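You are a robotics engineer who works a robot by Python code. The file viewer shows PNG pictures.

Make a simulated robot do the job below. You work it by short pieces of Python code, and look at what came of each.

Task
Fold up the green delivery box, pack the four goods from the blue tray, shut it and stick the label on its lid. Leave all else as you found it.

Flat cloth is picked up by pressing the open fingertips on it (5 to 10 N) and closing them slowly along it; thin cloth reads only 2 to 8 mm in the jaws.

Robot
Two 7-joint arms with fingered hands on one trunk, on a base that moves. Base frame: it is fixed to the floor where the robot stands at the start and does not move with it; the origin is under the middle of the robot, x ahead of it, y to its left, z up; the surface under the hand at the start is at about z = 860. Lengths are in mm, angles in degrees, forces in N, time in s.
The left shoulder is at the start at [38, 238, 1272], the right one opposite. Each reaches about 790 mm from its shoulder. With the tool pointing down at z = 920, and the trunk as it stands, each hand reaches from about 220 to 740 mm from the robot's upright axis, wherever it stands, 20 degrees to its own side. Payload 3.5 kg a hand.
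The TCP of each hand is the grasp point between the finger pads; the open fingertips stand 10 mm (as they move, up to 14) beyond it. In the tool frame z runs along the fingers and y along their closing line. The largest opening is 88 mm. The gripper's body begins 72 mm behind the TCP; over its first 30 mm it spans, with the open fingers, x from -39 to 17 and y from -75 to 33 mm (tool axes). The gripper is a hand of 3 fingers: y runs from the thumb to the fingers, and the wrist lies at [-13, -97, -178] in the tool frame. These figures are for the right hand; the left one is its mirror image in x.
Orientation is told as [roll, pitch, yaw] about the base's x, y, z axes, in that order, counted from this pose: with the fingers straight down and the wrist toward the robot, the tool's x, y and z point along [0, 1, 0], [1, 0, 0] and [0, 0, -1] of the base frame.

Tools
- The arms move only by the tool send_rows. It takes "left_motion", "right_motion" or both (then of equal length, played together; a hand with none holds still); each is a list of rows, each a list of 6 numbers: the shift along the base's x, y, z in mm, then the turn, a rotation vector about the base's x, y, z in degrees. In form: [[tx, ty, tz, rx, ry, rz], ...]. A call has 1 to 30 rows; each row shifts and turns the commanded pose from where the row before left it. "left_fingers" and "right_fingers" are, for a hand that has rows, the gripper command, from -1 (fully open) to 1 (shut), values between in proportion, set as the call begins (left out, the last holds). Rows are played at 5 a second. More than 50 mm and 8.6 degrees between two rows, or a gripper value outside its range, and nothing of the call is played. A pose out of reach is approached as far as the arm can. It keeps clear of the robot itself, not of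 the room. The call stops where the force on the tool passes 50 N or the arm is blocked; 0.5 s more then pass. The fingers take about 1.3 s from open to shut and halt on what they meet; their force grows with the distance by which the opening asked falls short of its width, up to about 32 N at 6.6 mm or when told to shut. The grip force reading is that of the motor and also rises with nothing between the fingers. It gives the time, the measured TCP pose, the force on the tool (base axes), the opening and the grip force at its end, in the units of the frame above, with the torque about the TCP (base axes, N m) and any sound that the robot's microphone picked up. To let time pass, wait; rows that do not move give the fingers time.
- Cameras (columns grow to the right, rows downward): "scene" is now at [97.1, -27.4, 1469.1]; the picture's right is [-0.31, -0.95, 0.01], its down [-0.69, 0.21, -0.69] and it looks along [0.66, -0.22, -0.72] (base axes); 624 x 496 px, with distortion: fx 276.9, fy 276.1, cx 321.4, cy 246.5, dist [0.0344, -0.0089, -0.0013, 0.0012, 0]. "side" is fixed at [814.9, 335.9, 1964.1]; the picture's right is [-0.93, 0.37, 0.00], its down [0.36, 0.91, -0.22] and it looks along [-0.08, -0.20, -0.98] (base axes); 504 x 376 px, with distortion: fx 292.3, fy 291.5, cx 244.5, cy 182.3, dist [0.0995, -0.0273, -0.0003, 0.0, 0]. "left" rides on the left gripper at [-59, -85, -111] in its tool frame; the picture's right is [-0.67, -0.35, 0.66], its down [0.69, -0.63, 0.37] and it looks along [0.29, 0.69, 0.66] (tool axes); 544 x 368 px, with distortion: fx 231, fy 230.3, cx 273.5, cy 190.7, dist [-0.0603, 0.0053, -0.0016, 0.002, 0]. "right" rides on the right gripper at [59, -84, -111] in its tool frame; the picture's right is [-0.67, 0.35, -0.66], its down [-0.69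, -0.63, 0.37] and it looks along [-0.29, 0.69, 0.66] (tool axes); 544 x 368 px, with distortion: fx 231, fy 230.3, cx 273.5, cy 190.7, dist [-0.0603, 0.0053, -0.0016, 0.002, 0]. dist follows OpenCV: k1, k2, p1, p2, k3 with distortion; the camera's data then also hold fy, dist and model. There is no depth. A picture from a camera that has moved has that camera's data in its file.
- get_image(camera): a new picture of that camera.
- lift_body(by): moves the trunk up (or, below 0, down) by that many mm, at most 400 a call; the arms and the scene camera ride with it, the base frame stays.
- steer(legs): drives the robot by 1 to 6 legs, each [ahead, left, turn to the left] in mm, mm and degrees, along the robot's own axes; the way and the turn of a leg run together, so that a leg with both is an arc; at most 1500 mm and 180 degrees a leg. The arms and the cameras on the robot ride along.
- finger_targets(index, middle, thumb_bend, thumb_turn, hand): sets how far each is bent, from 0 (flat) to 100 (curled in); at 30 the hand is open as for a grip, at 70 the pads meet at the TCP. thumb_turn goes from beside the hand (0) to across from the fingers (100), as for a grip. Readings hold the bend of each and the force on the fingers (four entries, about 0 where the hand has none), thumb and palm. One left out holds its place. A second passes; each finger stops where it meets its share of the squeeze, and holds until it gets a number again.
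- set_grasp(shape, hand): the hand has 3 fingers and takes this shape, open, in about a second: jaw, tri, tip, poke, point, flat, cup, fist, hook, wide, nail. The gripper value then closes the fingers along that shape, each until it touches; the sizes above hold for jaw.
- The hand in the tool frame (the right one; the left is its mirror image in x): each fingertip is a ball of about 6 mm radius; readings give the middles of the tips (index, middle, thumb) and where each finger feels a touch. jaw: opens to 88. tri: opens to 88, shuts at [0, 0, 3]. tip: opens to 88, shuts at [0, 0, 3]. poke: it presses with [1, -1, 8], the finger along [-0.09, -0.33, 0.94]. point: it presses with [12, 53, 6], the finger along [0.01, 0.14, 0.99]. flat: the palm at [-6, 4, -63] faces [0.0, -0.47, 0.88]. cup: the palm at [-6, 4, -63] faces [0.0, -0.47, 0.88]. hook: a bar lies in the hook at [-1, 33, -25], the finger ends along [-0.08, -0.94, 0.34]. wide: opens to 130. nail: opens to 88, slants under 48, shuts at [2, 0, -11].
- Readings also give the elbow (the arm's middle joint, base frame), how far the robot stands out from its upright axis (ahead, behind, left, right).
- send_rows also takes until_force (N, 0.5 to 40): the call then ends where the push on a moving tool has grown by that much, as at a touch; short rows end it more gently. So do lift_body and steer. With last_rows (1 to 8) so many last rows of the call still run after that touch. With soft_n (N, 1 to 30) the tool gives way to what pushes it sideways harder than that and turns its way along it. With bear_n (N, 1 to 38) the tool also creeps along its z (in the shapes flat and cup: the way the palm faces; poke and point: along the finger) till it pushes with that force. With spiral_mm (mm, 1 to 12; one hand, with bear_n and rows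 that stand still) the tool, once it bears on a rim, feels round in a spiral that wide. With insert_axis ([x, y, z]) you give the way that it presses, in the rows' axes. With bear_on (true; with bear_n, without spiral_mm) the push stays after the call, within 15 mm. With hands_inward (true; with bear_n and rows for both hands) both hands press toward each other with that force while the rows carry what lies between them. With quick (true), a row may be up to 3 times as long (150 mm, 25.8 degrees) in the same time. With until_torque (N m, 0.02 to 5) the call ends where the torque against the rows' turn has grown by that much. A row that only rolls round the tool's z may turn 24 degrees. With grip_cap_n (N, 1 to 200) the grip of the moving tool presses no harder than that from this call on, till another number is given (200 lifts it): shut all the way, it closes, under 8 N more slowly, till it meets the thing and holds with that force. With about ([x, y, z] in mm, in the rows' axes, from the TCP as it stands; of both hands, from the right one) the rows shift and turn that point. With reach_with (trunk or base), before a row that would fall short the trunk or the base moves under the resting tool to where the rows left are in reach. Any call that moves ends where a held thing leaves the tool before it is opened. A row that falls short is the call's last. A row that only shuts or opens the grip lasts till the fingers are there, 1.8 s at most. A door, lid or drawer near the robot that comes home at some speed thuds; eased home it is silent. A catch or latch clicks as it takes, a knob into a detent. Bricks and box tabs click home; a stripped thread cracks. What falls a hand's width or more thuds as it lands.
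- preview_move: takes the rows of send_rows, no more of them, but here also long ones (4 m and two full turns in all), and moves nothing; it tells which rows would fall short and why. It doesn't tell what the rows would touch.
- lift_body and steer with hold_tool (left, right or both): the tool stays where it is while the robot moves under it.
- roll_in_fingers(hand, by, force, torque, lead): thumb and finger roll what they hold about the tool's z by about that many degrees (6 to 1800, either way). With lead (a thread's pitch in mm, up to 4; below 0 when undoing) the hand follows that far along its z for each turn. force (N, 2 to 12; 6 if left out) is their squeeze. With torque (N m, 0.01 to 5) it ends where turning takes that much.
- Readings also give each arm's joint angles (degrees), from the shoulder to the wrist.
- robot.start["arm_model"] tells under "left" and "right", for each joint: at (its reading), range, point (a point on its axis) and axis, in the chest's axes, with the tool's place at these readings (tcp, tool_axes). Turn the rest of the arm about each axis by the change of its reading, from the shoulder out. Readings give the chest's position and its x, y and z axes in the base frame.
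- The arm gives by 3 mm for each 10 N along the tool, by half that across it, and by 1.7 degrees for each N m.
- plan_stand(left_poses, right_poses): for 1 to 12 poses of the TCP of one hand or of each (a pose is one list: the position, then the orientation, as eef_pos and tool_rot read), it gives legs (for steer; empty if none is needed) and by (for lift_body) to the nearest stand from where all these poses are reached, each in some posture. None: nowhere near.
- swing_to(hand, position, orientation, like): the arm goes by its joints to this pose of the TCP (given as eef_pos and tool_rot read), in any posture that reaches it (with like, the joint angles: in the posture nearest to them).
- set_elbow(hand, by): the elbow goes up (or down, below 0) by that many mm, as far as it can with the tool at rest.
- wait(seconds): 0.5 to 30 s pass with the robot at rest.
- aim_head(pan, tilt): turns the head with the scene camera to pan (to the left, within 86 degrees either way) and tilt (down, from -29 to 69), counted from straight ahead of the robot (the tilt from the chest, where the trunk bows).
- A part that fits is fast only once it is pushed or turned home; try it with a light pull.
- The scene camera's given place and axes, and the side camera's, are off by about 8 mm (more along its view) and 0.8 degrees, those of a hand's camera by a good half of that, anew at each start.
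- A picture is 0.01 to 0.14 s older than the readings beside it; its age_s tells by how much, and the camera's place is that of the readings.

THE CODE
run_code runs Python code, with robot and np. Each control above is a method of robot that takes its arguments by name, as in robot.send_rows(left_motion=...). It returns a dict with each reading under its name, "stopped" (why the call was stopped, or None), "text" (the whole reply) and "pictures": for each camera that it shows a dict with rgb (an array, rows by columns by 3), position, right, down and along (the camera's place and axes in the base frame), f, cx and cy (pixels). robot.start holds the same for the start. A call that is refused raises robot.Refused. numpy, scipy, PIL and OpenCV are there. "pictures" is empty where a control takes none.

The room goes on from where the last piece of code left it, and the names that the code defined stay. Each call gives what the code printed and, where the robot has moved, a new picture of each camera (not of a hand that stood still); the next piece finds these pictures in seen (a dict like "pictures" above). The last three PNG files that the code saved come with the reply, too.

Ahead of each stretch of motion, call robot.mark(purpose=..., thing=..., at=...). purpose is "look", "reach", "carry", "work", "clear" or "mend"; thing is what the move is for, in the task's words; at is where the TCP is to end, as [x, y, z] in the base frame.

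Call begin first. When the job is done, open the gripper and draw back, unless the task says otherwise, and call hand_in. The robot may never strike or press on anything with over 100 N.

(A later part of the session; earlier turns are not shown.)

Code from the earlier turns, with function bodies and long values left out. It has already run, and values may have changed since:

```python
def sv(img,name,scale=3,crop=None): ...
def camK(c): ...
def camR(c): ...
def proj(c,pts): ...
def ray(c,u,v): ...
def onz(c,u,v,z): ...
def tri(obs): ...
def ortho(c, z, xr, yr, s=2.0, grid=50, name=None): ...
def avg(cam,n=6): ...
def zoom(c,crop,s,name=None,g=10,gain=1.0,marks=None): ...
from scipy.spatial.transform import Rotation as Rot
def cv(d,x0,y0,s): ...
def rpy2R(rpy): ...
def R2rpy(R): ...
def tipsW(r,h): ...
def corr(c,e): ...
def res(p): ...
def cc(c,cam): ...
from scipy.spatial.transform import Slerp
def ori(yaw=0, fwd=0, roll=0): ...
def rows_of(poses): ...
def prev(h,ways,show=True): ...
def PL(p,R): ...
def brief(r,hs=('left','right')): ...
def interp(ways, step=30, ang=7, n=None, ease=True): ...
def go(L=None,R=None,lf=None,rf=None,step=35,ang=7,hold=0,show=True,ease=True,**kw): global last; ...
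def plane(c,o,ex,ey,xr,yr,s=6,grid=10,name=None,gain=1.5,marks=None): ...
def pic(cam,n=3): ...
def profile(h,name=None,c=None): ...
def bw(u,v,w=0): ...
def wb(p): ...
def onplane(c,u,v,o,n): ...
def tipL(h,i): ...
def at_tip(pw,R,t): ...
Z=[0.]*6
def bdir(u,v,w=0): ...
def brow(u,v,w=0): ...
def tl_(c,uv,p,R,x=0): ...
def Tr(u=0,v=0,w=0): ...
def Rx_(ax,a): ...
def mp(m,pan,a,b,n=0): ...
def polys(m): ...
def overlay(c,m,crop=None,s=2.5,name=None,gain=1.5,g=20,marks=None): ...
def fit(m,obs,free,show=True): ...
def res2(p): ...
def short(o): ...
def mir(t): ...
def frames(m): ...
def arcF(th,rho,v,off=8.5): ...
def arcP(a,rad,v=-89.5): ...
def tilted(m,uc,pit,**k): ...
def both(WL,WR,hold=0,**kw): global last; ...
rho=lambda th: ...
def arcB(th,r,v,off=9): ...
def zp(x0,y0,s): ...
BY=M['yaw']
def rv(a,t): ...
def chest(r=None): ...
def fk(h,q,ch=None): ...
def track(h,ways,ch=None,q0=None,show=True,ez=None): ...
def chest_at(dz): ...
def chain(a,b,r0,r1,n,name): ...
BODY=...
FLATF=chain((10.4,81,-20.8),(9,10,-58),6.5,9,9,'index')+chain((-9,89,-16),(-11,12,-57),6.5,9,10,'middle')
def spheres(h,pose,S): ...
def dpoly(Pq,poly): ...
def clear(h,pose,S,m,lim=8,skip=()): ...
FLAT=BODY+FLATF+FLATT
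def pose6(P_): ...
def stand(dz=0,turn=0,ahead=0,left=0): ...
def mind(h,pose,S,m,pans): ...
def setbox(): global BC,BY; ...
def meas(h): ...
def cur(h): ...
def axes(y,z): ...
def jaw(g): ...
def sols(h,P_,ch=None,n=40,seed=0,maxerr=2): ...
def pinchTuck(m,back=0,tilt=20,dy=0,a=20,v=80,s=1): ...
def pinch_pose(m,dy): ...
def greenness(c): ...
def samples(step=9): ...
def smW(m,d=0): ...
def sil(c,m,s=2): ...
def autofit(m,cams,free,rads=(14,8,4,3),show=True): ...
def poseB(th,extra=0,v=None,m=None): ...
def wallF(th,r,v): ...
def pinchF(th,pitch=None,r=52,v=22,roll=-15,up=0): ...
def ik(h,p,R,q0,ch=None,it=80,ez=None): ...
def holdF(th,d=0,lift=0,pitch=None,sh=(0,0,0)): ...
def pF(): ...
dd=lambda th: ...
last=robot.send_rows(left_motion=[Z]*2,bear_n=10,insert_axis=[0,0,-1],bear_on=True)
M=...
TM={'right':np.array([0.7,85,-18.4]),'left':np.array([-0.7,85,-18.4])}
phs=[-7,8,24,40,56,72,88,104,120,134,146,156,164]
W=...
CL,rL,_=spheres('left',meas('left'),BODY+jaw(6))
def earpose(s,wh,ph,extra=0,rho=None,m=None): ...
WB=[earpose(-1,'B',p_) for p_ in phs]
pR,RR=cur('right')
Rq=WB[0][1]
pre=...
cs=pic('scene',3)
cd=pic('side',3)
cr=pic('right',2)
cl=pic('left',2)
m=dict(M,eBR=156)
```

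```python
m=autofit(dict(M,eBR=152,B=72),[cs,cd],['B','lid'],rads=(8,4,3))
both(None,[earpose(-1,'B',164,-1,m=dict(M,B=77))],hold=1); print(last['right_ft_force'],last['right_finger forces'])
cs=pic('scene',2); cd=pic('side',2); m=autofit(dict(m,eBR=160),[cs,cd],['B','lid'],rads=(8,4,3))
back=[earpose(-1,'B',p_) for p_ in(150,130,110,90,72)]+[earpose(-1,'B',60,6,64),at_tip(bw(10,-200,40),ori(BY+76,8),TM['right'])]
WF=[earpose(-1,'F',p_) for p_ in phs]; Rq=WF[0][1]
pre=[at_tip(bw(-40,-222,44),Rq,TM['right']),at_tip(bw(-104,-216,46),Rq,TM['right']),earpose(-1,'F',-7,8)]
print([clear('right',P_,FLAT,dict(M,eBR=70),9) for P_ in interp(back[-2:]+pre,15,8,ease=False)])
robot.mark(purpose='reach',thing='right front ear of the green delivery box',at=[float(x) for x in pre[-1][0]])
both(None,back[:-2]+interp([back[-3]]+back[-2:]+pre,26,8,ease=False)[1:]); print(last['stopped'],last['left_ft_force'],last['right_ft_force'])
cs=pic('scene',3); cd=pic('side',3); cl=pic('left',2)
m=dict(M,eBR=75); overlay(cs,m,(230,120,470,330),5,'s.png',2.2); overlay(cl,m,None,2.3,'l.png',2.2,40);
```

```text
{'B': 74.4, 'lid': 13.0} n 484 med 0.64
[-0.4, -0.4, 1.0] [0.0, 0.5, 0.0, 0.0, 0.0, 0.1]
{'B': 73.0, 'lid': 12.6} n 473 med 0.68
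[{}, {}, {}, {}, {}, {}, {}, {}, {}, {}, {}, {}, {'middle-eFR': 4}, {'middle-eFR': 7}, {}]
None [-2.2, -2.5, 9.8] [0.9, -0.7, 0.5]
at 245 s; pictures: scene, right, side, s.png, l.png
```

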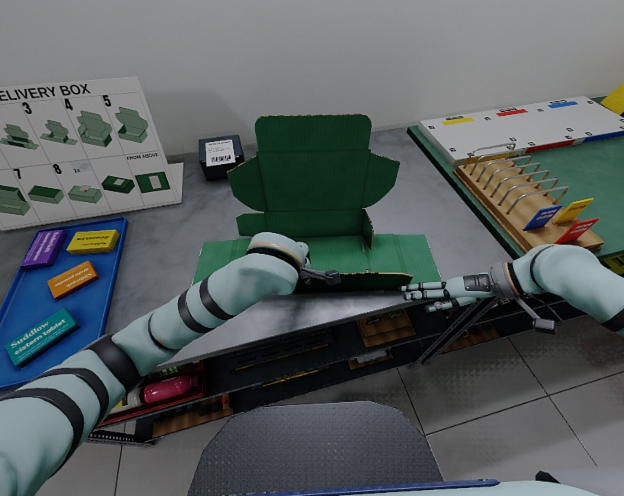

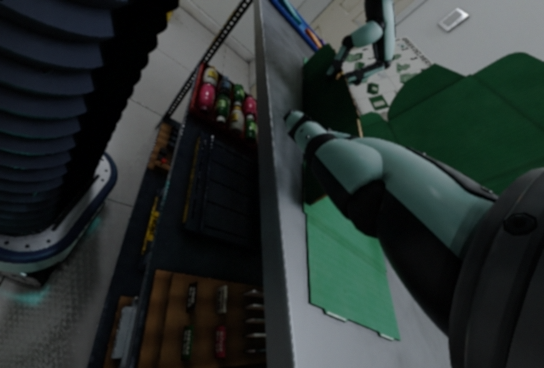

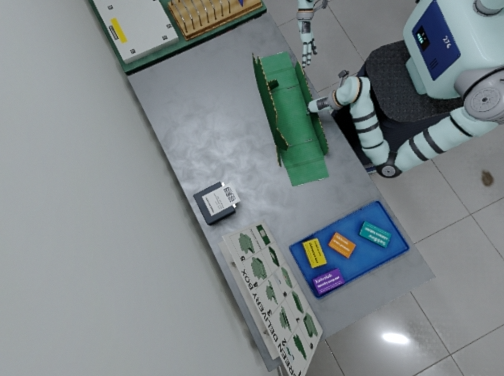

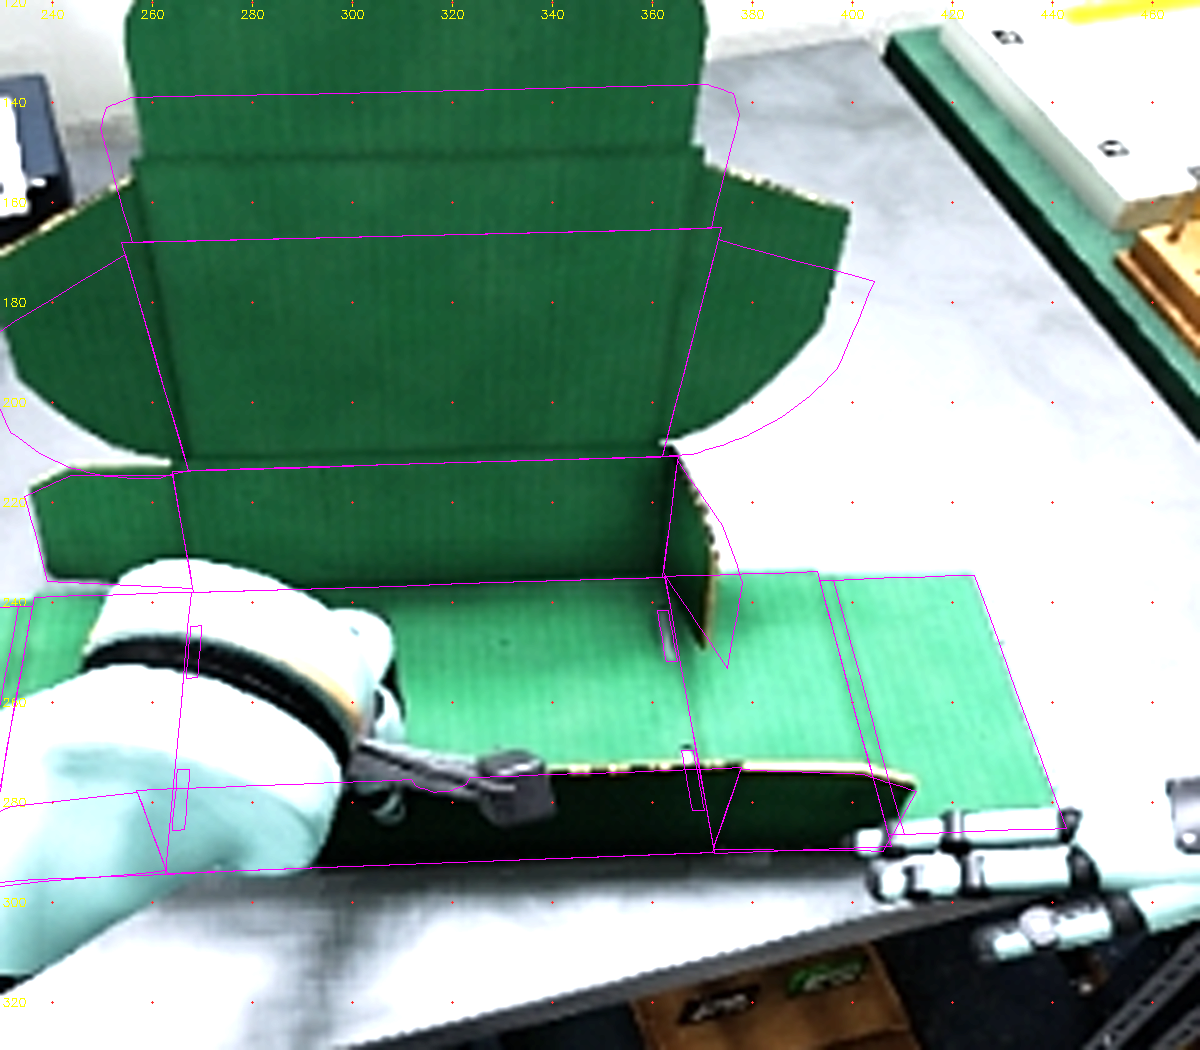

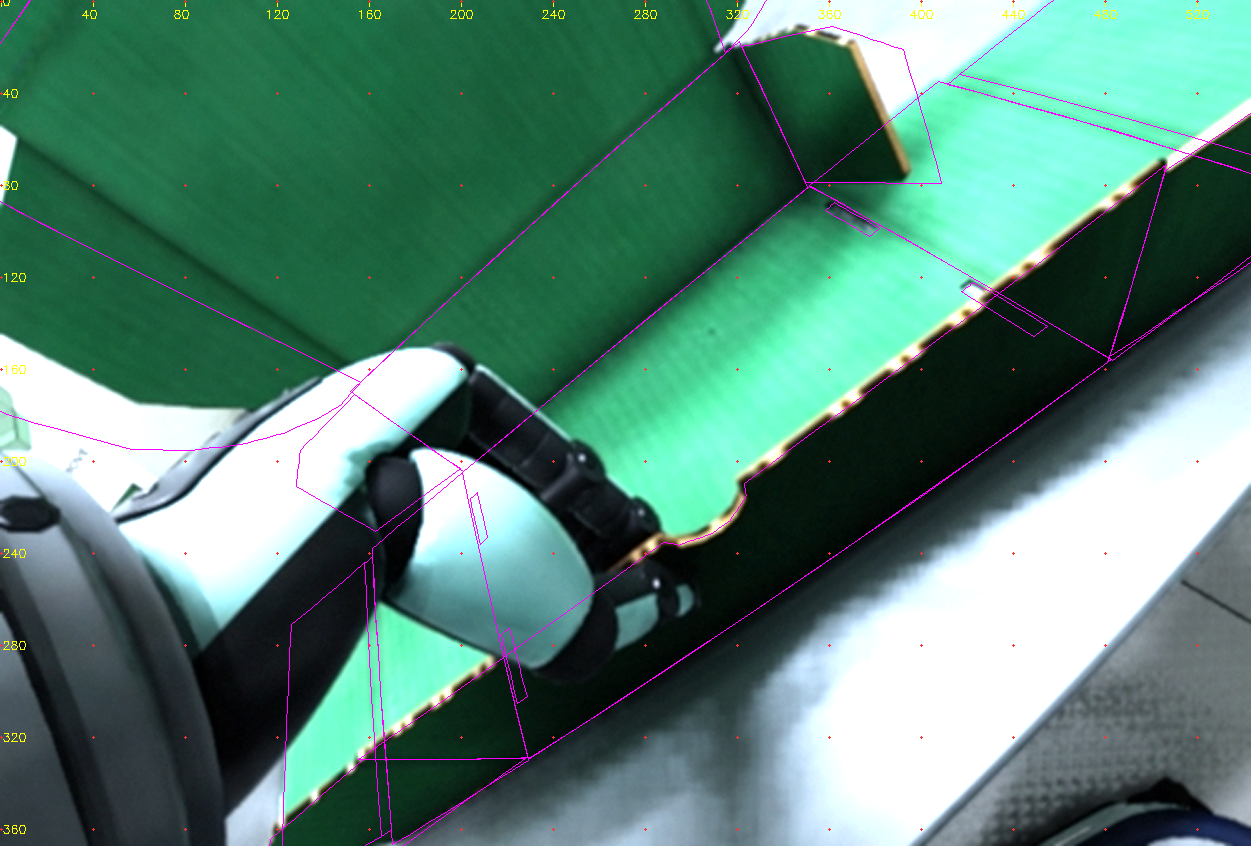

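```python
robot.mark(purpose='work',thing='right front ear of the green delivery box',at=[float(x) for x in WF[-1][0]])
both(None,WF[:-1]+[earpose(-1,'F',161)],hold=1); brief(last)
cl=pic('left',2); m=dict(M,eFR=161,eBR=86,B=72,lid=12); overlay(cl,m,None,2.3,'l.png',2.2,40);
```

```text
t 248.0 stopped: None
left pos [394.6, -36.6, 917.5] rot [-9.7, 2.2, -6.6] F [-1.4, -1.5, 9.8] T [0.0, 0.12, -0.05] w 0.3 gf 31.7 jaw
   bend [74.0, 74.0, 60.0, 100.0] ff [19.1, 9.0, 0.1, 0.0, 29.3, 0.0] tips [[-4.3, -7.3, 0.3], [8.9, -5.6, -0.2], [-0.9, -14.8, 0.1]] 
   tipsW [[386.9, -40.0, 918.2], [390.0, -27.2, 916.4], [379.8, -35.8, 918.1]] elbow [255.5, 269.2, 972.3] q [38.6, 18.9, -46.7, 119.4, 55.4, -123.9, 110.9]
right pos [427.3, -210.8, 878.7] rot [0.1, -8.1, 107.0] F [-0.3, -0.3, -0.7] T [0.01, -0.01, -0.02] w 80.6 gf 0.0 flat
   bend [1.0, 0.0, 70.0, 0.0] ff [0.8, 0.0, 0.0, 0.0, 0.1, 0.1] tips [[10.2, 80.8, -19.9], [-8.6, 87.2, -14.4], [33.9, 48.0, -40.7]] 
   tipsW [[395.0, -140.0, 909.8], [410.9, -127.7, 905.2], [382.7, -180.7, 925.8]] elbow [204.2, -419.0, 1060.0] q [48.3, 42.6, -41.0, 76.5, 135.2, -102.1, -52.3]
  > left_touch: [[-3.9, -9.4, 0.0], [8.7, -9.5, 1.6], [-1.0, -11.8, 1.0]]
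  > right_touch: [[12.6, 87.3, -18.9], -, -]
  > right joints allow a turn about the tool's z of: [170.0, -180.0]
at 248 s; pictures: scene, right, side, l.png
```

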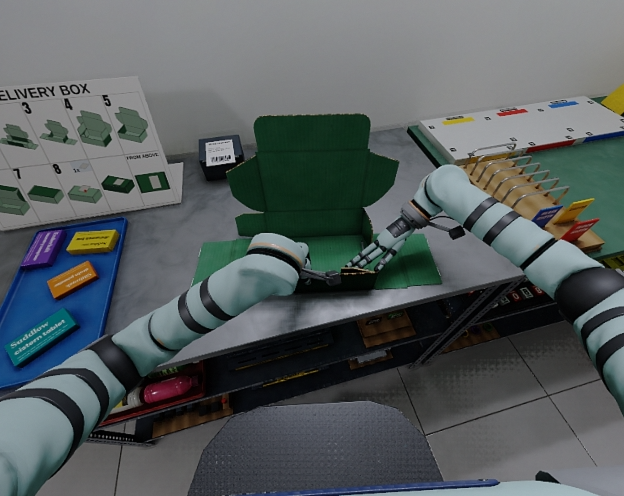

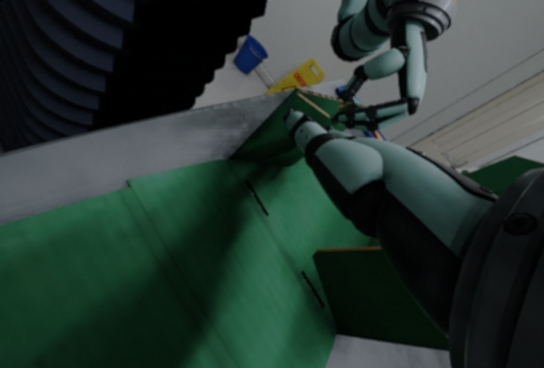

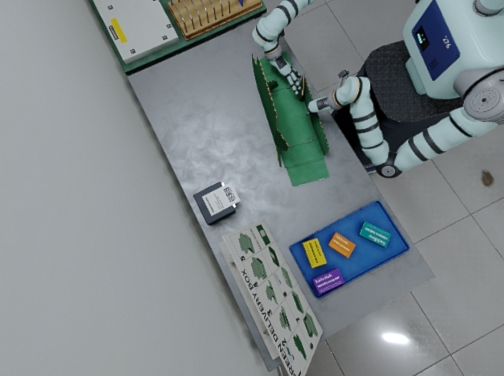

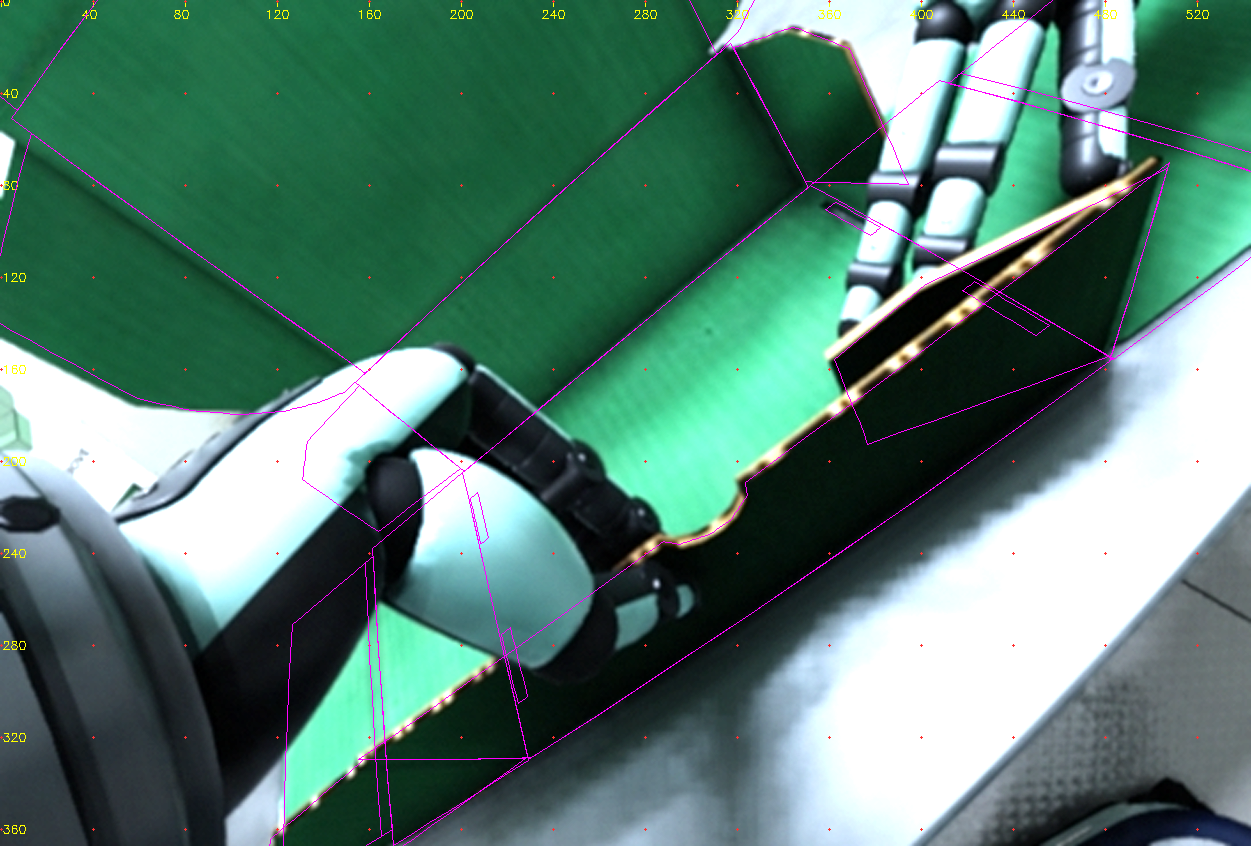

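```python
M.update(eFR=83,eBR=86,B=72,lid=12)
def tip8(m,p=8.3): return dict(m,pit=p,z=863+80*np.sin(np.radians(p)),F=m['F']-p)
def sidepose(s,al,extra=0,m=None):
    h='left' if s>0 else 'right'; S='L' if s>0 else 'R'; m=dict(m or M); m['o'+S]=al; f=frames(m)['i'+S]; n=f[:3,2]
    R=ori(BY-s*np.interp(al,[8,30,60,85],[52,62,82,90]),np.interp(al,[8,30,60,90],[22,26,20,12]),0)
    c=mp(m,'i'+S,np.interp(al,[8,30,75],[-44,-36,-8]),s*np.interp(al,[8,45,90],[34,38,42]))
    for off in np.arange(50,4,-0.5):
        P_=at_tip(c-n*off,R,TM[h])
        if mind(h,P_,FLAT,m,('i'+S,'o'+S))<=0: break
    return at_tip(c-n*(off+extra),R,TM[h])
Rq=ori(BY+52,22); TR_=TM['right']
ret=[earpose(-1,'F',p_) for p_ in(146,128,110,92,76)]+[earpose(-1,'F',66,8,60),at_tip(bw(-60,-205,52),ori(BY+74,11),TR_),at_tip(bw(-100,-255,42),ori(BY+60,17),TR_),at_tip(bw(-104,-278,22),Rq,TR_)]
ins=[at_tip(bw(-90,-274,10.5),Rq,TR_),at_tip(bw(-70,-258,10),Rq,TR_),at_tip(bw(-46,-240,10),Rq,TR_)]
for P_ in ret[4:]: print('ret',clear('right',P_,FLAT,M,9))
for P_ in [ret[-1]]+ins: print('ins',np.round(P_[0]),clear('right',P_,FLAT,tip8(M),9))
als=[12,18,25,33,41,49,57,65,73,81]
WS=[sidepose(-1,a_) for a_ in als]
for a_,P_ in zip(als,WS): print(a_,np.round(wb(P_[0]+P_[1]@TR_)),clear('right',P_,FLAT,dict(M,oR=a_),8))
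track('right',ret[4:]+ins+WS[::2],ez=1040); print(short(prev('right',ret+ins+WS,False)))
```

```text
ret {'middle-eFR': 7}
ret {}
ret {}
ret {}
ret {}
ins [ 274. -384.  833.] {}
ins [ 289. -381.  821.] {'middle-iR': 8, 'index-table': 5, 'middle-table': 3}
ins [ 310. -368.  821.] {'index-iR': 8, 'middle-iR': 4, 'index-table': 4, 'middle-table': 3}
ins [ 336. -353.  821.] {'index-iR': 2, 'middle-iR': 0, 'index-table': 4, 'middle-table': 3}
12 [ -43. -240.   19.] {'index-iR': 0, 'middle-iR': 2}
18 [ -40. -239.   31.] {'middle-iR': 2, 'index-iR': 0}
25 [ -38. -235.   46.] {'middle-iR': 2, 'index-iR': 0}
33 [ -34. -228.   62.] {'middle-iR': 1, 'index-iR': 0}
41 [ -29. -220.   77.] {'index-iR': 0, 'middle-iR': 0}
49 [ -24. -210.   90.] {'middle-iR': 0, 'index-iR': 2}
57 [ -19. -198.  102.] {'middle-iR': 0, 'index-iR': 4}
65 [ -14. -184.  112.] {'middle-iR': 0, 'index-iR': 5}
73 [  -9. -170.  120.] {'index-iR': 7, 'middle-iR': 0}
81 [  -8. -153.  127.] {'index-iR': 8, 'middle-iR': 0}
[ 403 -292  879] q [ 31  51 -25  88 127 -93 -45] err 0 0.0 elb [ 123 -468 1040] wr [ 405 -413 1041]
[ 394 -310  878] q [ 28  53 -22  89 127 -92 -44] err 0 0.0 elb [ 106 -476 1040] wr [ 390 -431 1041]
[ 346 -339  877] q [ 10  59 -10 102 122 -78 -42] err 0 0.0 elb [  23 -497 1040] wr [ 308 -463 1033]
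[ 286 -371  859] q [-13  57   3 108 122 -65 -50] err 0 0.0 elb [ -75 -488 1040] wr [ 210 -495 1001]
[ 274 -384  833] q [-19  56   2 105 126 -54 -63] err 0 0.0 elb [-102 -479 1040] wr [ 173 -504  961]
[ 289 -381  821] q [-15  57  -3 102 128 -50 -65] err 0 0.0 elb [ -85 -485 1040] wr [ 187 -502  950]
[ 310 -368  821] q [-10  59  -8 102 126 -46 -64] err 0 0.0 elb [ -63 -491 1040] wr [ 209 -488  949]
[ 336 -353  821] q [ -4  60 -15 101 123 -42 -61] err 0 0.0 elb [ -37 -495 1040] wr [ 235 -473  949]
[ 342 -355  828] q [ -3  60 -14 100 126 -45 -62] err 0 0.0 elb [ -31 -496 1040] wr [ 243 -479  955]
[ 354 -353  853] q [  1  60 -13  97 133 -55 -63] err 0 0.0 elb [ -13 -498 1040] wr [ 266 -491  972]
[ 374 -346  886] q [ 10  59 -12  93 136 -71 -56] err 0 0.0 elb [  26 -496 1040] wr [ 311 -494 1009]
[ 398 -333  914] q [ 22  55 -13  88 137 -88 -48] err 0 0.0 elb [  78 -486 1040] wr [ 366 -483 1047]
[ 418 -311  938] q [ 30  51 -13  86 135 -99 -39] err 0 0.0 elb [ 120 -470 1040] wr [ 404 -454 1081]
every row is in reach
at 248 s; pictures: scene, side
```

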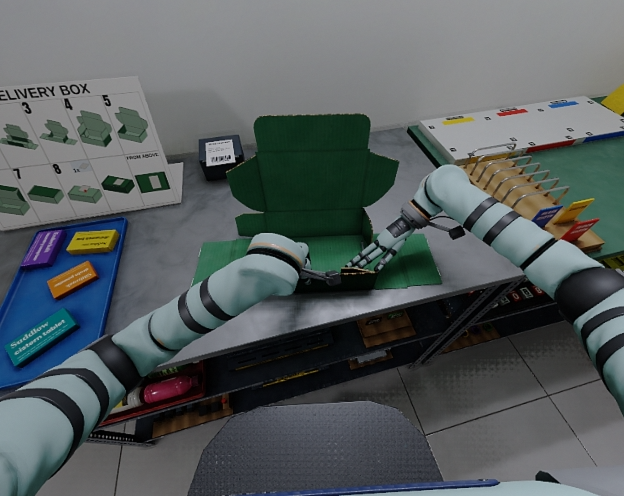

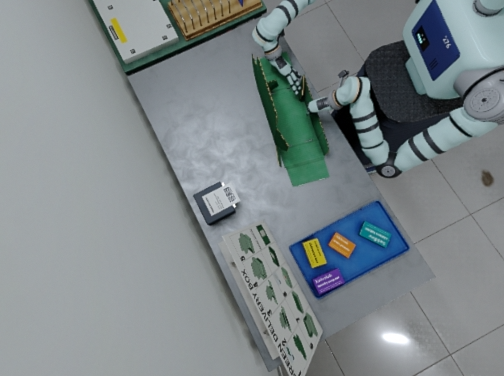

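```python
robot.mark(purpose='reach',thing='right side wall of the green delivery box',at=[float(x) for x in ins[0][0]])
WR=ret[:5]+interp(ret[4:]+[ins[0]],26,7,ease=False)[1:]
pL,RL=cur('left'); HL=(pL.copy(),RL.copy()); n=len(WR)
lift=np.clip((np.arange(n)-(n-6))/5,0,1)
WL=[(pL+bdir(1.8*s,0,29*s),RL) for s in lift]
both(None,WR[:n-5]); both(WL[n-5:],WR[n-5:],hold=1); brief(last)
cs=pic('scene',3); cd=pic('side',3); cr=pic('right',2)
m=autofit(tip8(M,9),[cs,cd,cr],['x','y','z','yaw','pit','rol','B','lid','eFR','eBR','oR'],rads=(8,4,3))
overlay(cr,m,None,2.3,'r.png',1.6,40); overlay(cs,m,(230,100,470,330),4.5,'s.png',2);
```

```text
t 252.4 stopped: None
left pos [397.4, -34.7, 944.1] rot [-9.6, 2.0, -6.5] F [-0.1, 0.2, -0.6] T [-0.01, 0.0, -0.03] w 0.3 gf 32.1 jaw
   bend [74.0, 74.0, 60.0, 100.0] ff [17.8, 9.1, 0.0, 0.1, 26.8, 0.0] tips [[-3.7, -6.8, 0.6], [8.9, -5.6, -0.2], [-0.9, -14.8, 0.1]] 
   tipsW [[390.2, -37.7, 944.4], [392.8, -25.3, 943.0], [382.6, -33.9, 944.7]] elbow [257.0, 257.4, 976.4] q [40.0, 17.4, -43.1, 121.0, 61.0, -131.0, 113.0]
right pos [290.4, -382.0, 821.7] rot [0.1, -22.1, 45.6] F [1.6, -0.6, -0.6] T [0.02, 0.0, 0.0] w 80.6 gf 0.1 flat
   bend [0.0, 1.0, 70.0, 0.0] ff [0.1, 0.0, 0.0, 0.1, 0.0, 0.0] tips [[9.8, 81.8, -21.4], [-8.5, 86.0, -13.2], [33.9, 48.0, -40.7]] 
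   tipsW [[330.8, -326.8, 872.3], [348.8, -334.6, 866.3], [286.6, -337.5, 877.5]] elbow [-86.9, -479.7, 1037.0] q [-15.3, 55.8, -1.5, 102.5, 126.7, -52.6, -63.7]
  > left_touch: [[-4.2, -8.9, -0.4], [9.3, -9.0, 1.3], [-2.0, -11.9, 1.6]]
  > left joints allow a turn about the tool's z of: [320.0, -20.0]
  > right joints allow a turn about the tool's z of: [30.0, -210.0]
{'x': 468.0, 'y': -64.5, 'z': 876.7, 'yaw': -5.9, 'pit': 10.2, 'rol': -0.4, 'B': 79.0, 'lid': 6.8, 'eFR': -93.0, 'eBR': 87.5, 'oR': -2.1} n 574 med 0.57
at 252 s; pictures: scene, right, left, side, r.png, s.png
```

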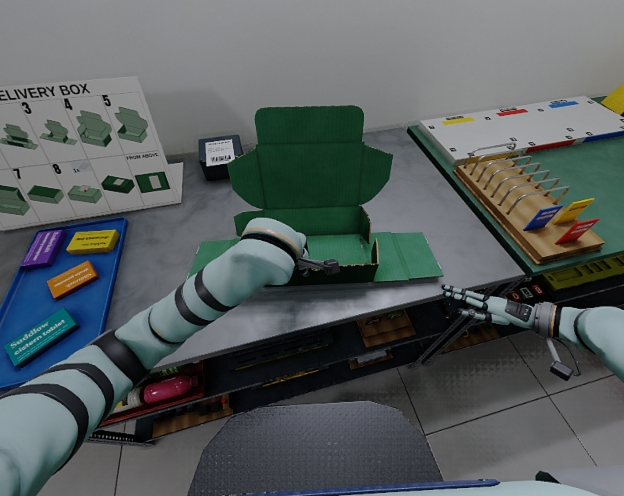

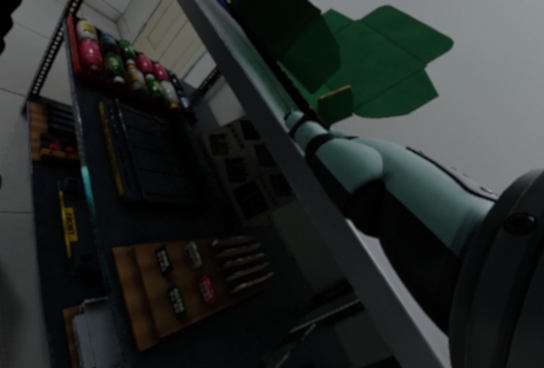

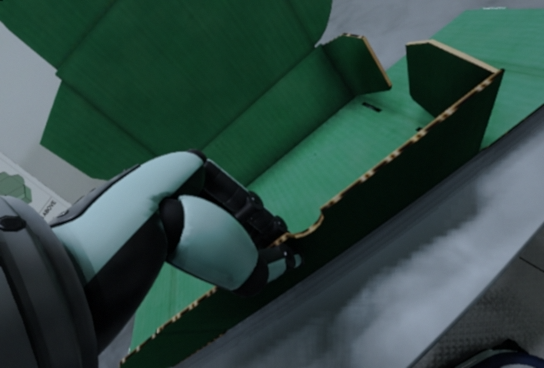

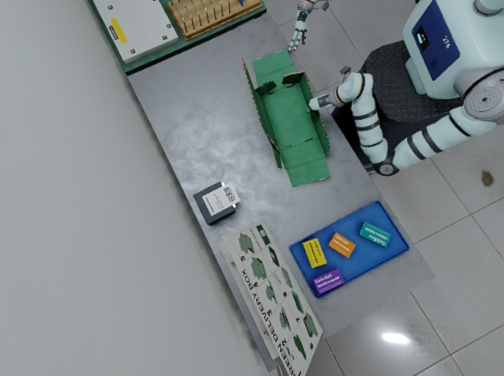

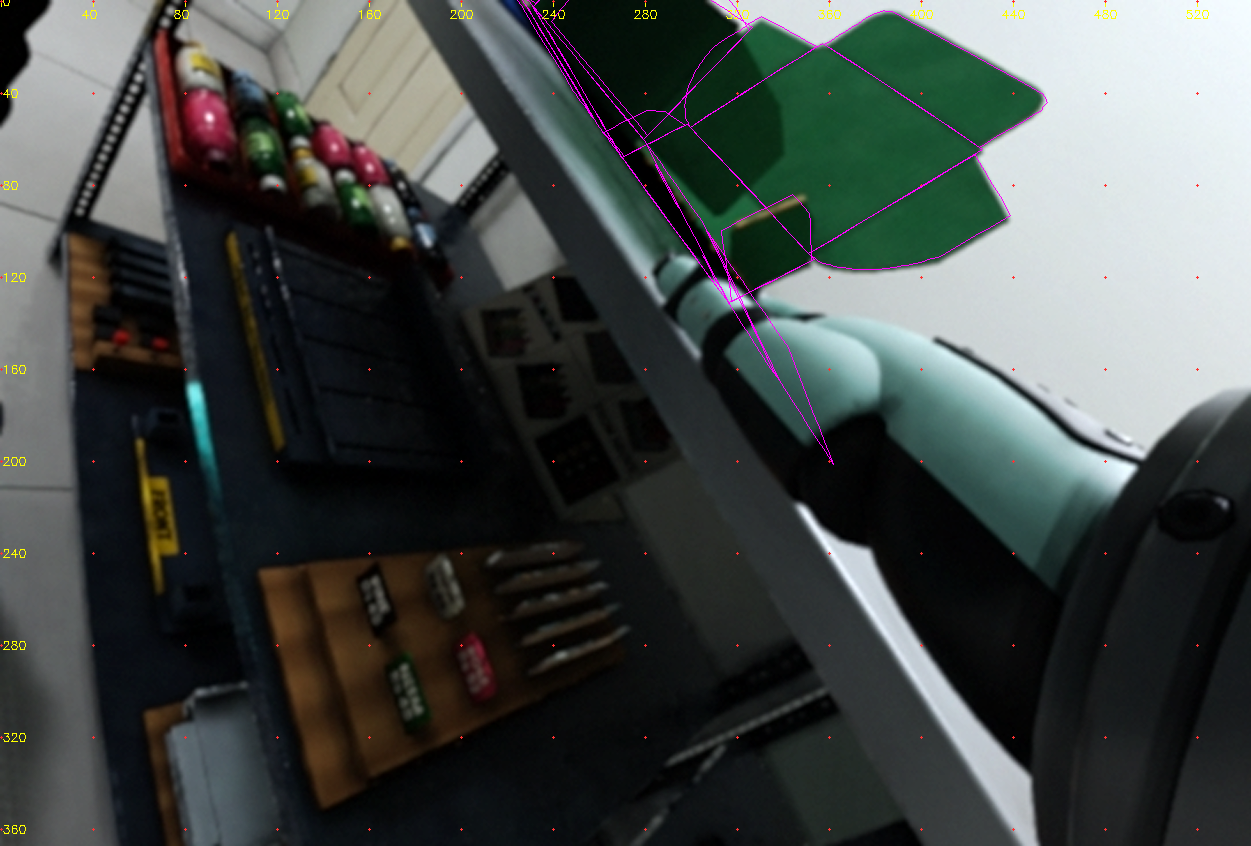

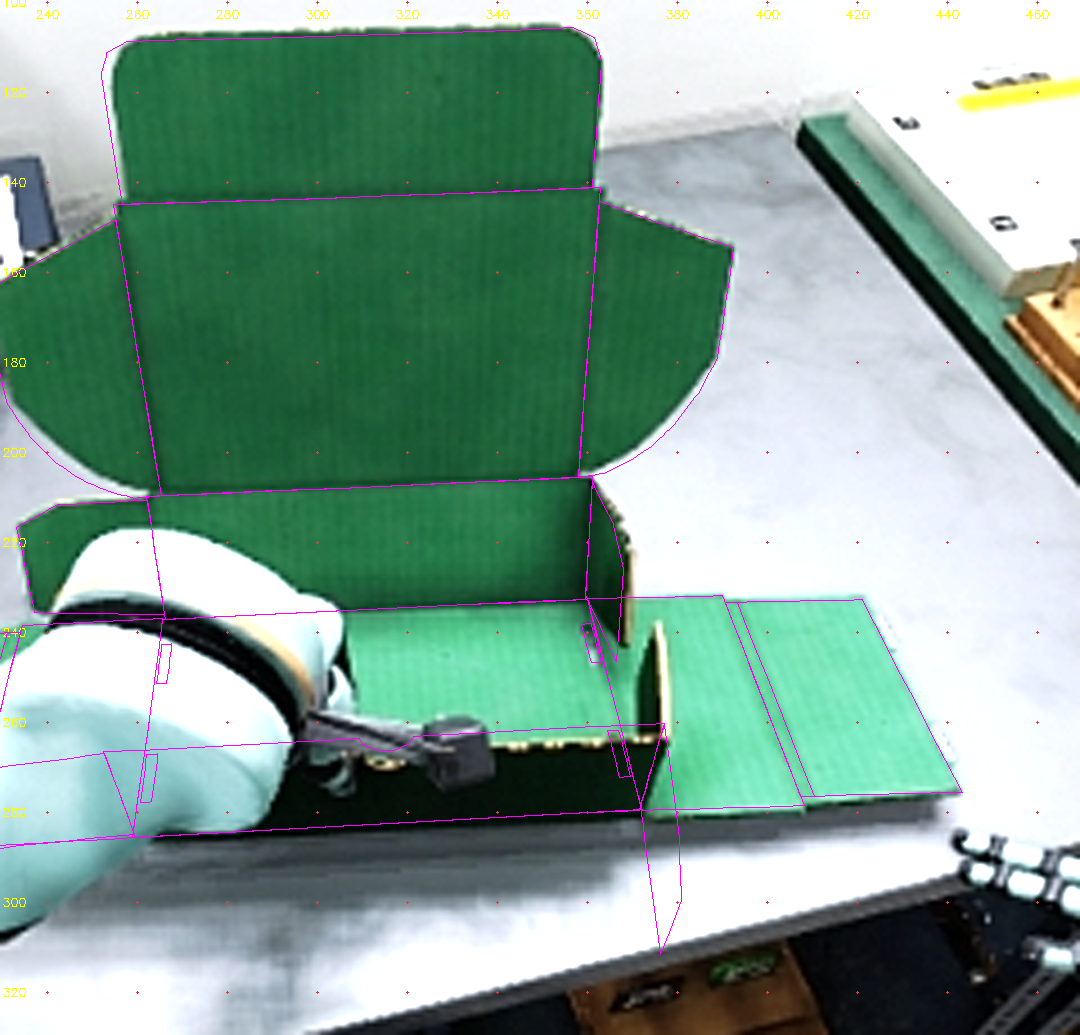

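```python
M.update(x=466.5,y=-65,yaw=-6.1,eFR=86,eBR=86,B=74,lid=10,F=82); setbox()
Rq=ori(BY+52,22)
ins=[at_tip(bw(-70,-258,12.5),Rq,TR_),at_tip(bw(-57,-248,12.5),Rq,TR_),at_tip(bw(-45,-240,13),Rq,TR_)]
robot.mark(purpose='work',thing='right side wall of the green delivery box',at=[float(x) for x in sidepose(-1,25)[0]])
both(None,[at_tip(bw(-84,-268,12.5),Rq,TR_)]+ins); print(last['right_ft_force'],last['right_finger forces'],last['left_ft_force'])
pL,RL=cur('left'); tgt=HL[0]+np.array([5.5,2.5,0]); 
WL=[(pL+(tgt-pL)*s,RL) for s in(.25,.55,.82,1,1)]
both(WL,[sidepose(-1,a_) for a_ in(11,13,15,17,20)])
last=robot.send_rows(left_motion=[Z]*2,bear_n=12,insert_axis=[0,0,-1],bear_on=True); brief(last)
cs=pic('scene',3); cd=pic('side',3); cl=pic('left',2)
m=autofit(dict(M,oR=20,F=86),[cs,cd],['x','y','yaw','B','lid','oR'],rads=(8,4,3))
overlay(cl,m,None,2.3,'l.png',1.6,40); overlay(cs,m,(230,100,470,330),4.5,'s.png',2);
```

```text
[0.1, 0.3, -0.9] [0.1, 0.3, 0.1, 0.0, 0.0, 0.1] [0.3, -0.2, 0.0]
t 256.2 stopped: None
left pos [399.3, -34.1, 916.7] rot [-9.6, 2.0, -6.6] F [-0.5, -0.2, 12.4] T [0.04, 0.04, -0.01] w 0.3 gf 31.8 jaw
   bend [74.0, 74.0, 59.0, 100.0] ff [19.9, 10.9, 0.1, 0.0, 29.4, 0.1] tips [[-3.4, -7.3, 0.0], [8.9, -5.6, -0.2], [-1.7, -15.2, 0.8]] 
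   tipsW [[391.7, -36.6, 917.5], [394.7, -24.7, 915.6], [384.0, -34.1, 916.7]] elbow [250.9, 272.6, 972.8] q [38.6, 19.3, -45.9, 118.7, 54.8, -122.3, 109.1]
right pos [355.5, -353.0, 841.1] rot [-0.2, -24.0, 51.7] F [0.0, -0.1, -1.6] T [-0.08, 0.07, 0.03] w 80.6 gf 0.0 flat
   bend [1.0, 1.0, 70.0, 0.0] ff [1.3, 0.1, 0.1, 0.1, 0.0, 0.1] tips [[8.8, 80.7, -20.3], [-8.8, 87.6, -12.8], [33.9, 48.0, -40.7]] 
   tipsW [[389.1, -296.1, 892.4], [408.7, -299.7, 888.5], [345.7, -310.4, 897.7]] elbow [-15.5, -484.2, 1024.3] q [0.8, 55.9, -10.1, 96.8, 127.1, -56.1, -59.5]
  > left_mean force: [-1.13, -1.26, 10.89]
  > left_touch: [[-4.6, -9.2, -0.4], [9.8, -8.6, 2.7], [-2.1, -11.8, 0.1]]
  > right_mean force: [0.06, -0.45, -1.55]
  > right_touch: [[9.1, 84.7, -26.1], -, -]
  > left joints allow a turn about the tool's z of: [320.0, -30.0]
{'x': 478.4, 'y': -60.9, 'yaw': -2.1, 'B': 76.6, 'lid': 8.8, 'oR': 14.2} n 500 med 0.4
at 256 s; pictures: scene, right, left, side, l.png, s.png
```

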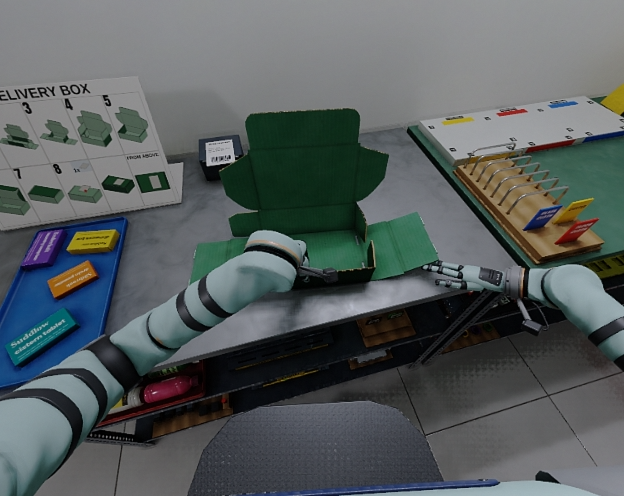

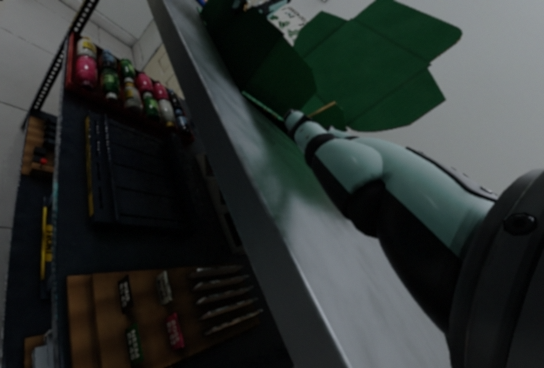

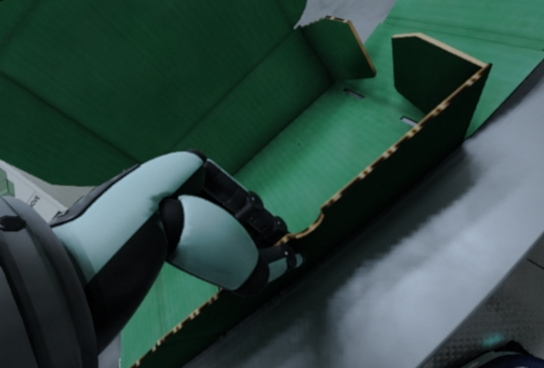

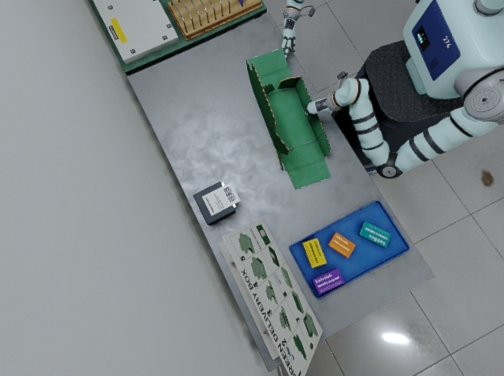

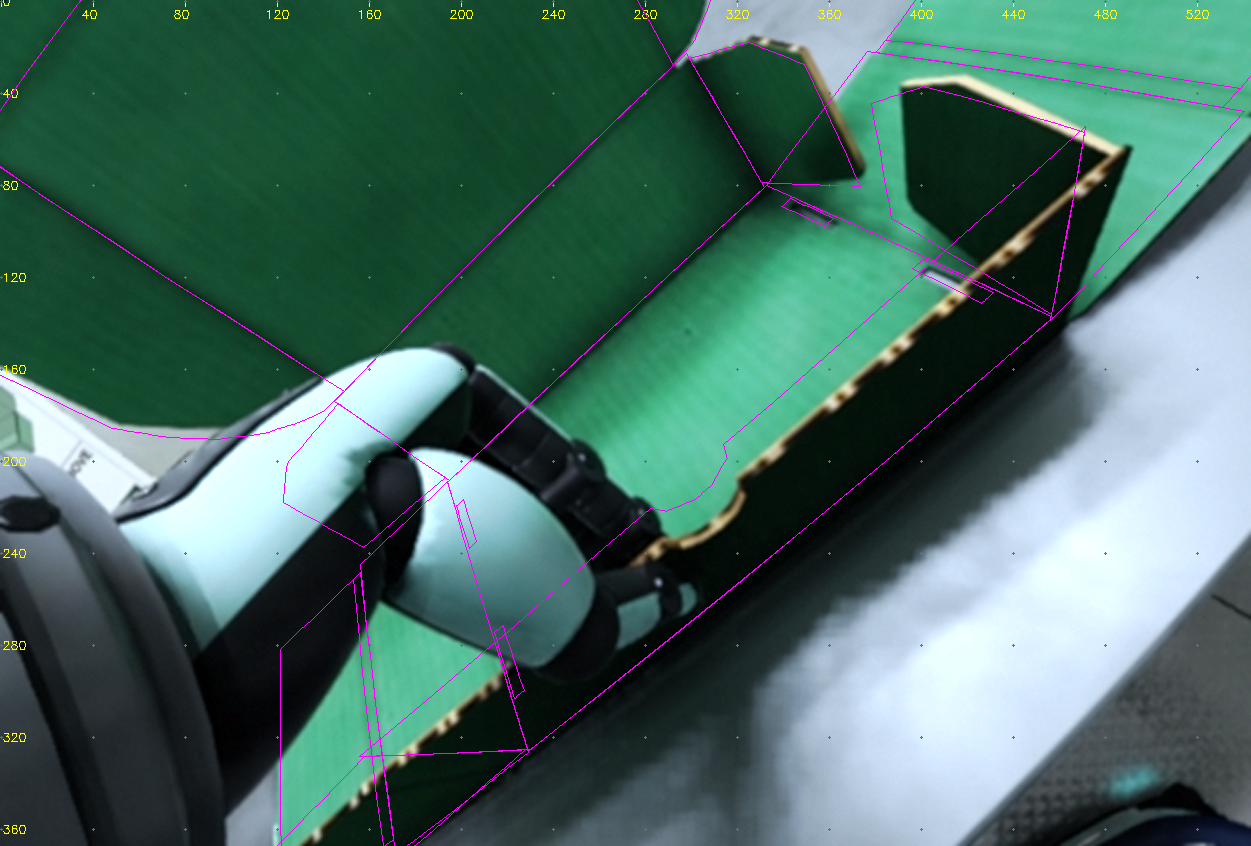

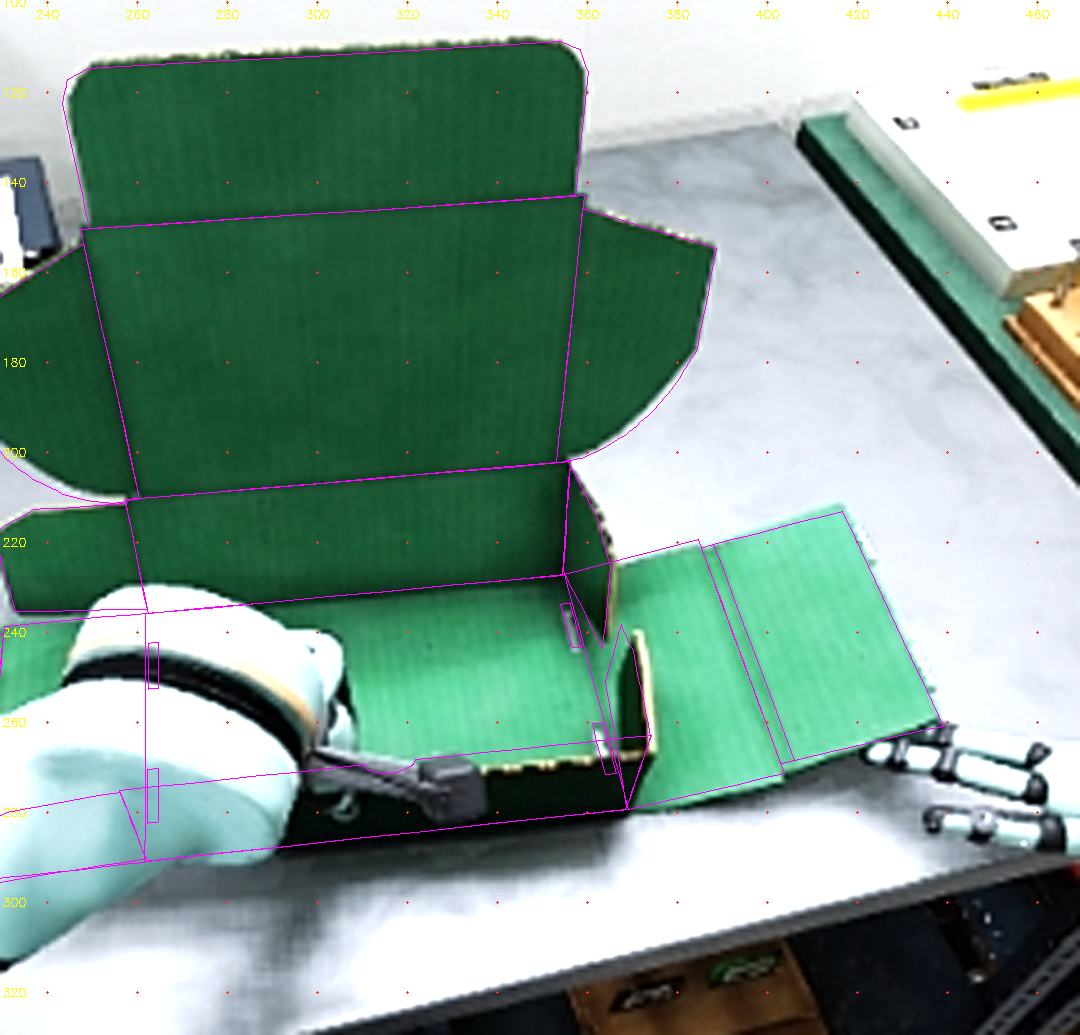

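```python
M=autofit(dict(m,F=76),[cs,cd,cl],['x','y','yaw','F','oR','iR'],rads=(5,3)); M.update(iR=0); setbox(); print(pF()); q,rF,th0,TPL=pF(); vF=q[1]
print(np.round([wb(t) for t in tipsW(last,'right')],1))
als=[17,20,25,33,41,49,57,65,72]
WS=[sidepose(-1,a_) for a_ in als]
pR,RR=cur('right'); W0=(0.5*(pR+WS[0][0]),Slerp([0,1],Rot.from_matrix([RR,WS[0][1]]))(0.5).as_matrix())
WR=[W0]+WS
WL=[holdF(th0+(84-th0)*min(1,(i+1)/6),4) for i in range(len(WR))]
print(np.round(rows_of([cur('left')]+WL)[:2],1))
robot.mark(purpose='work',thing='right side wall of the green delivery box',at=[float(x) for x in WS[-1][0]])
both(WL,WR,hold=1); brief(last); print(pF())
cs=pic('scene',3); cd=pic('side',3); cl=pic('left',2)
m=autofit(dict(M,oR=70,F=84),[cs,cd],['x','y','yaw','B','lid','oR'],rads=(8,4,3))
overlay(cl,m,None,2.3,'l.png',1.6,40); overlay(cs,m,(230,100,470,330),4.5,'s.png',2);
```

```text
{'x': 479.0, 'y': -60.4, 'yaw': -2.2, 'F': 82.5, 'oR': 11.1, 'iR': 10.3} n 554 med 0.39
(array([-91.7,  23.5,  57.3]), np.float64(56.6), np.float64(77.8), array([ -0.4, -11. ,   0.4]))
[[ -80.8 -239.1   32.9]
 [ -61.  -241.9   29. ]
 [-123.6 -255.    38.2]]
[[ 1.8  1.   0.9 -0.7 -4.5  4.4]
 [ 0.9 -0.   0.1  0.   0.5 -0. ]]
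t 258.9 stopped: None
left pos [406.1, -33.4, 915.5] rot [-10.1, -0.2, -2.3] F [-0.3, 0.6, 6.9] T [0.02, -0.02, -0.01] w 0.3 gf 31.8 jaw
   bend [74.0, 74.0, 59.0, 100.0] ff [21.4, 9.0, 0.0, 0.1, 28.6, 0.0] tips [[-3.4, -7.3, 0.0], [8.9, -5.6, -0.2], [-1.7, -15.2, 0.8]] 
   tipsW [[398.7, -36.5, 916.1], [400.9, -24.4, 914.1], [390.8, -34.6, 915.0]] elbow [246.5, 268.6, 967.4] q [37.5, 18.2, -46.2, 118.7, 50.5, -123.7, 112.3]
right pos [456.6, -305.4, 937.3] rot [0.1, -16.9, 83.5] F [-0.8, -1.1, -1.4] T [-0.03, 0.08, -0.04] w 80.6 gf 0.2 flat
   bend [0.0, 0.0, 70.0, 0.0] ff [0.1, 1.0, 0.1, 0.0, 0.0, 0.1] tips [[9.8, 80.5, -20.9], [-9.2, 87.2, -13.8], [33.9, 48.0, -40.7]] 
   tipsW [[454.9, -233.8, 980.7], [474.8, -227.5, 975.8], [426.8, -267.7, 990.3]] elbow [163.7, -465.4, 1078.0] q [42.8, 53.3, -28.4, 73.8, 143.3, -96.0, -49.2]
  > left_touch: [[-3.7, -8.6, 0.2], [10.0, -8.9, 3.4], [-2.2, -12.8, 0.4]]
  > right_touch: [-, [-5.5, 94.4, -13.8], -]
  > left joints allow a turn about the tool's z of: [320.0, -30.0]
  > right joints allow a turn about the tool's z of: [160.0, -50.0]
(array([-84.9,  23.7,  55.7]), np.float64(53.9), np.float64(84.5), array([ -0.4, -11. ,   0.4]))
{'x': 489.9, 'y': -51.9, 'yaw': 3.5, 'B': 75.9, 'lid': 9.1, 'oR': 72.7} n 442 med 0.31
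at 259 s; pictures: scene, right, left, side, l.png, s.png
```

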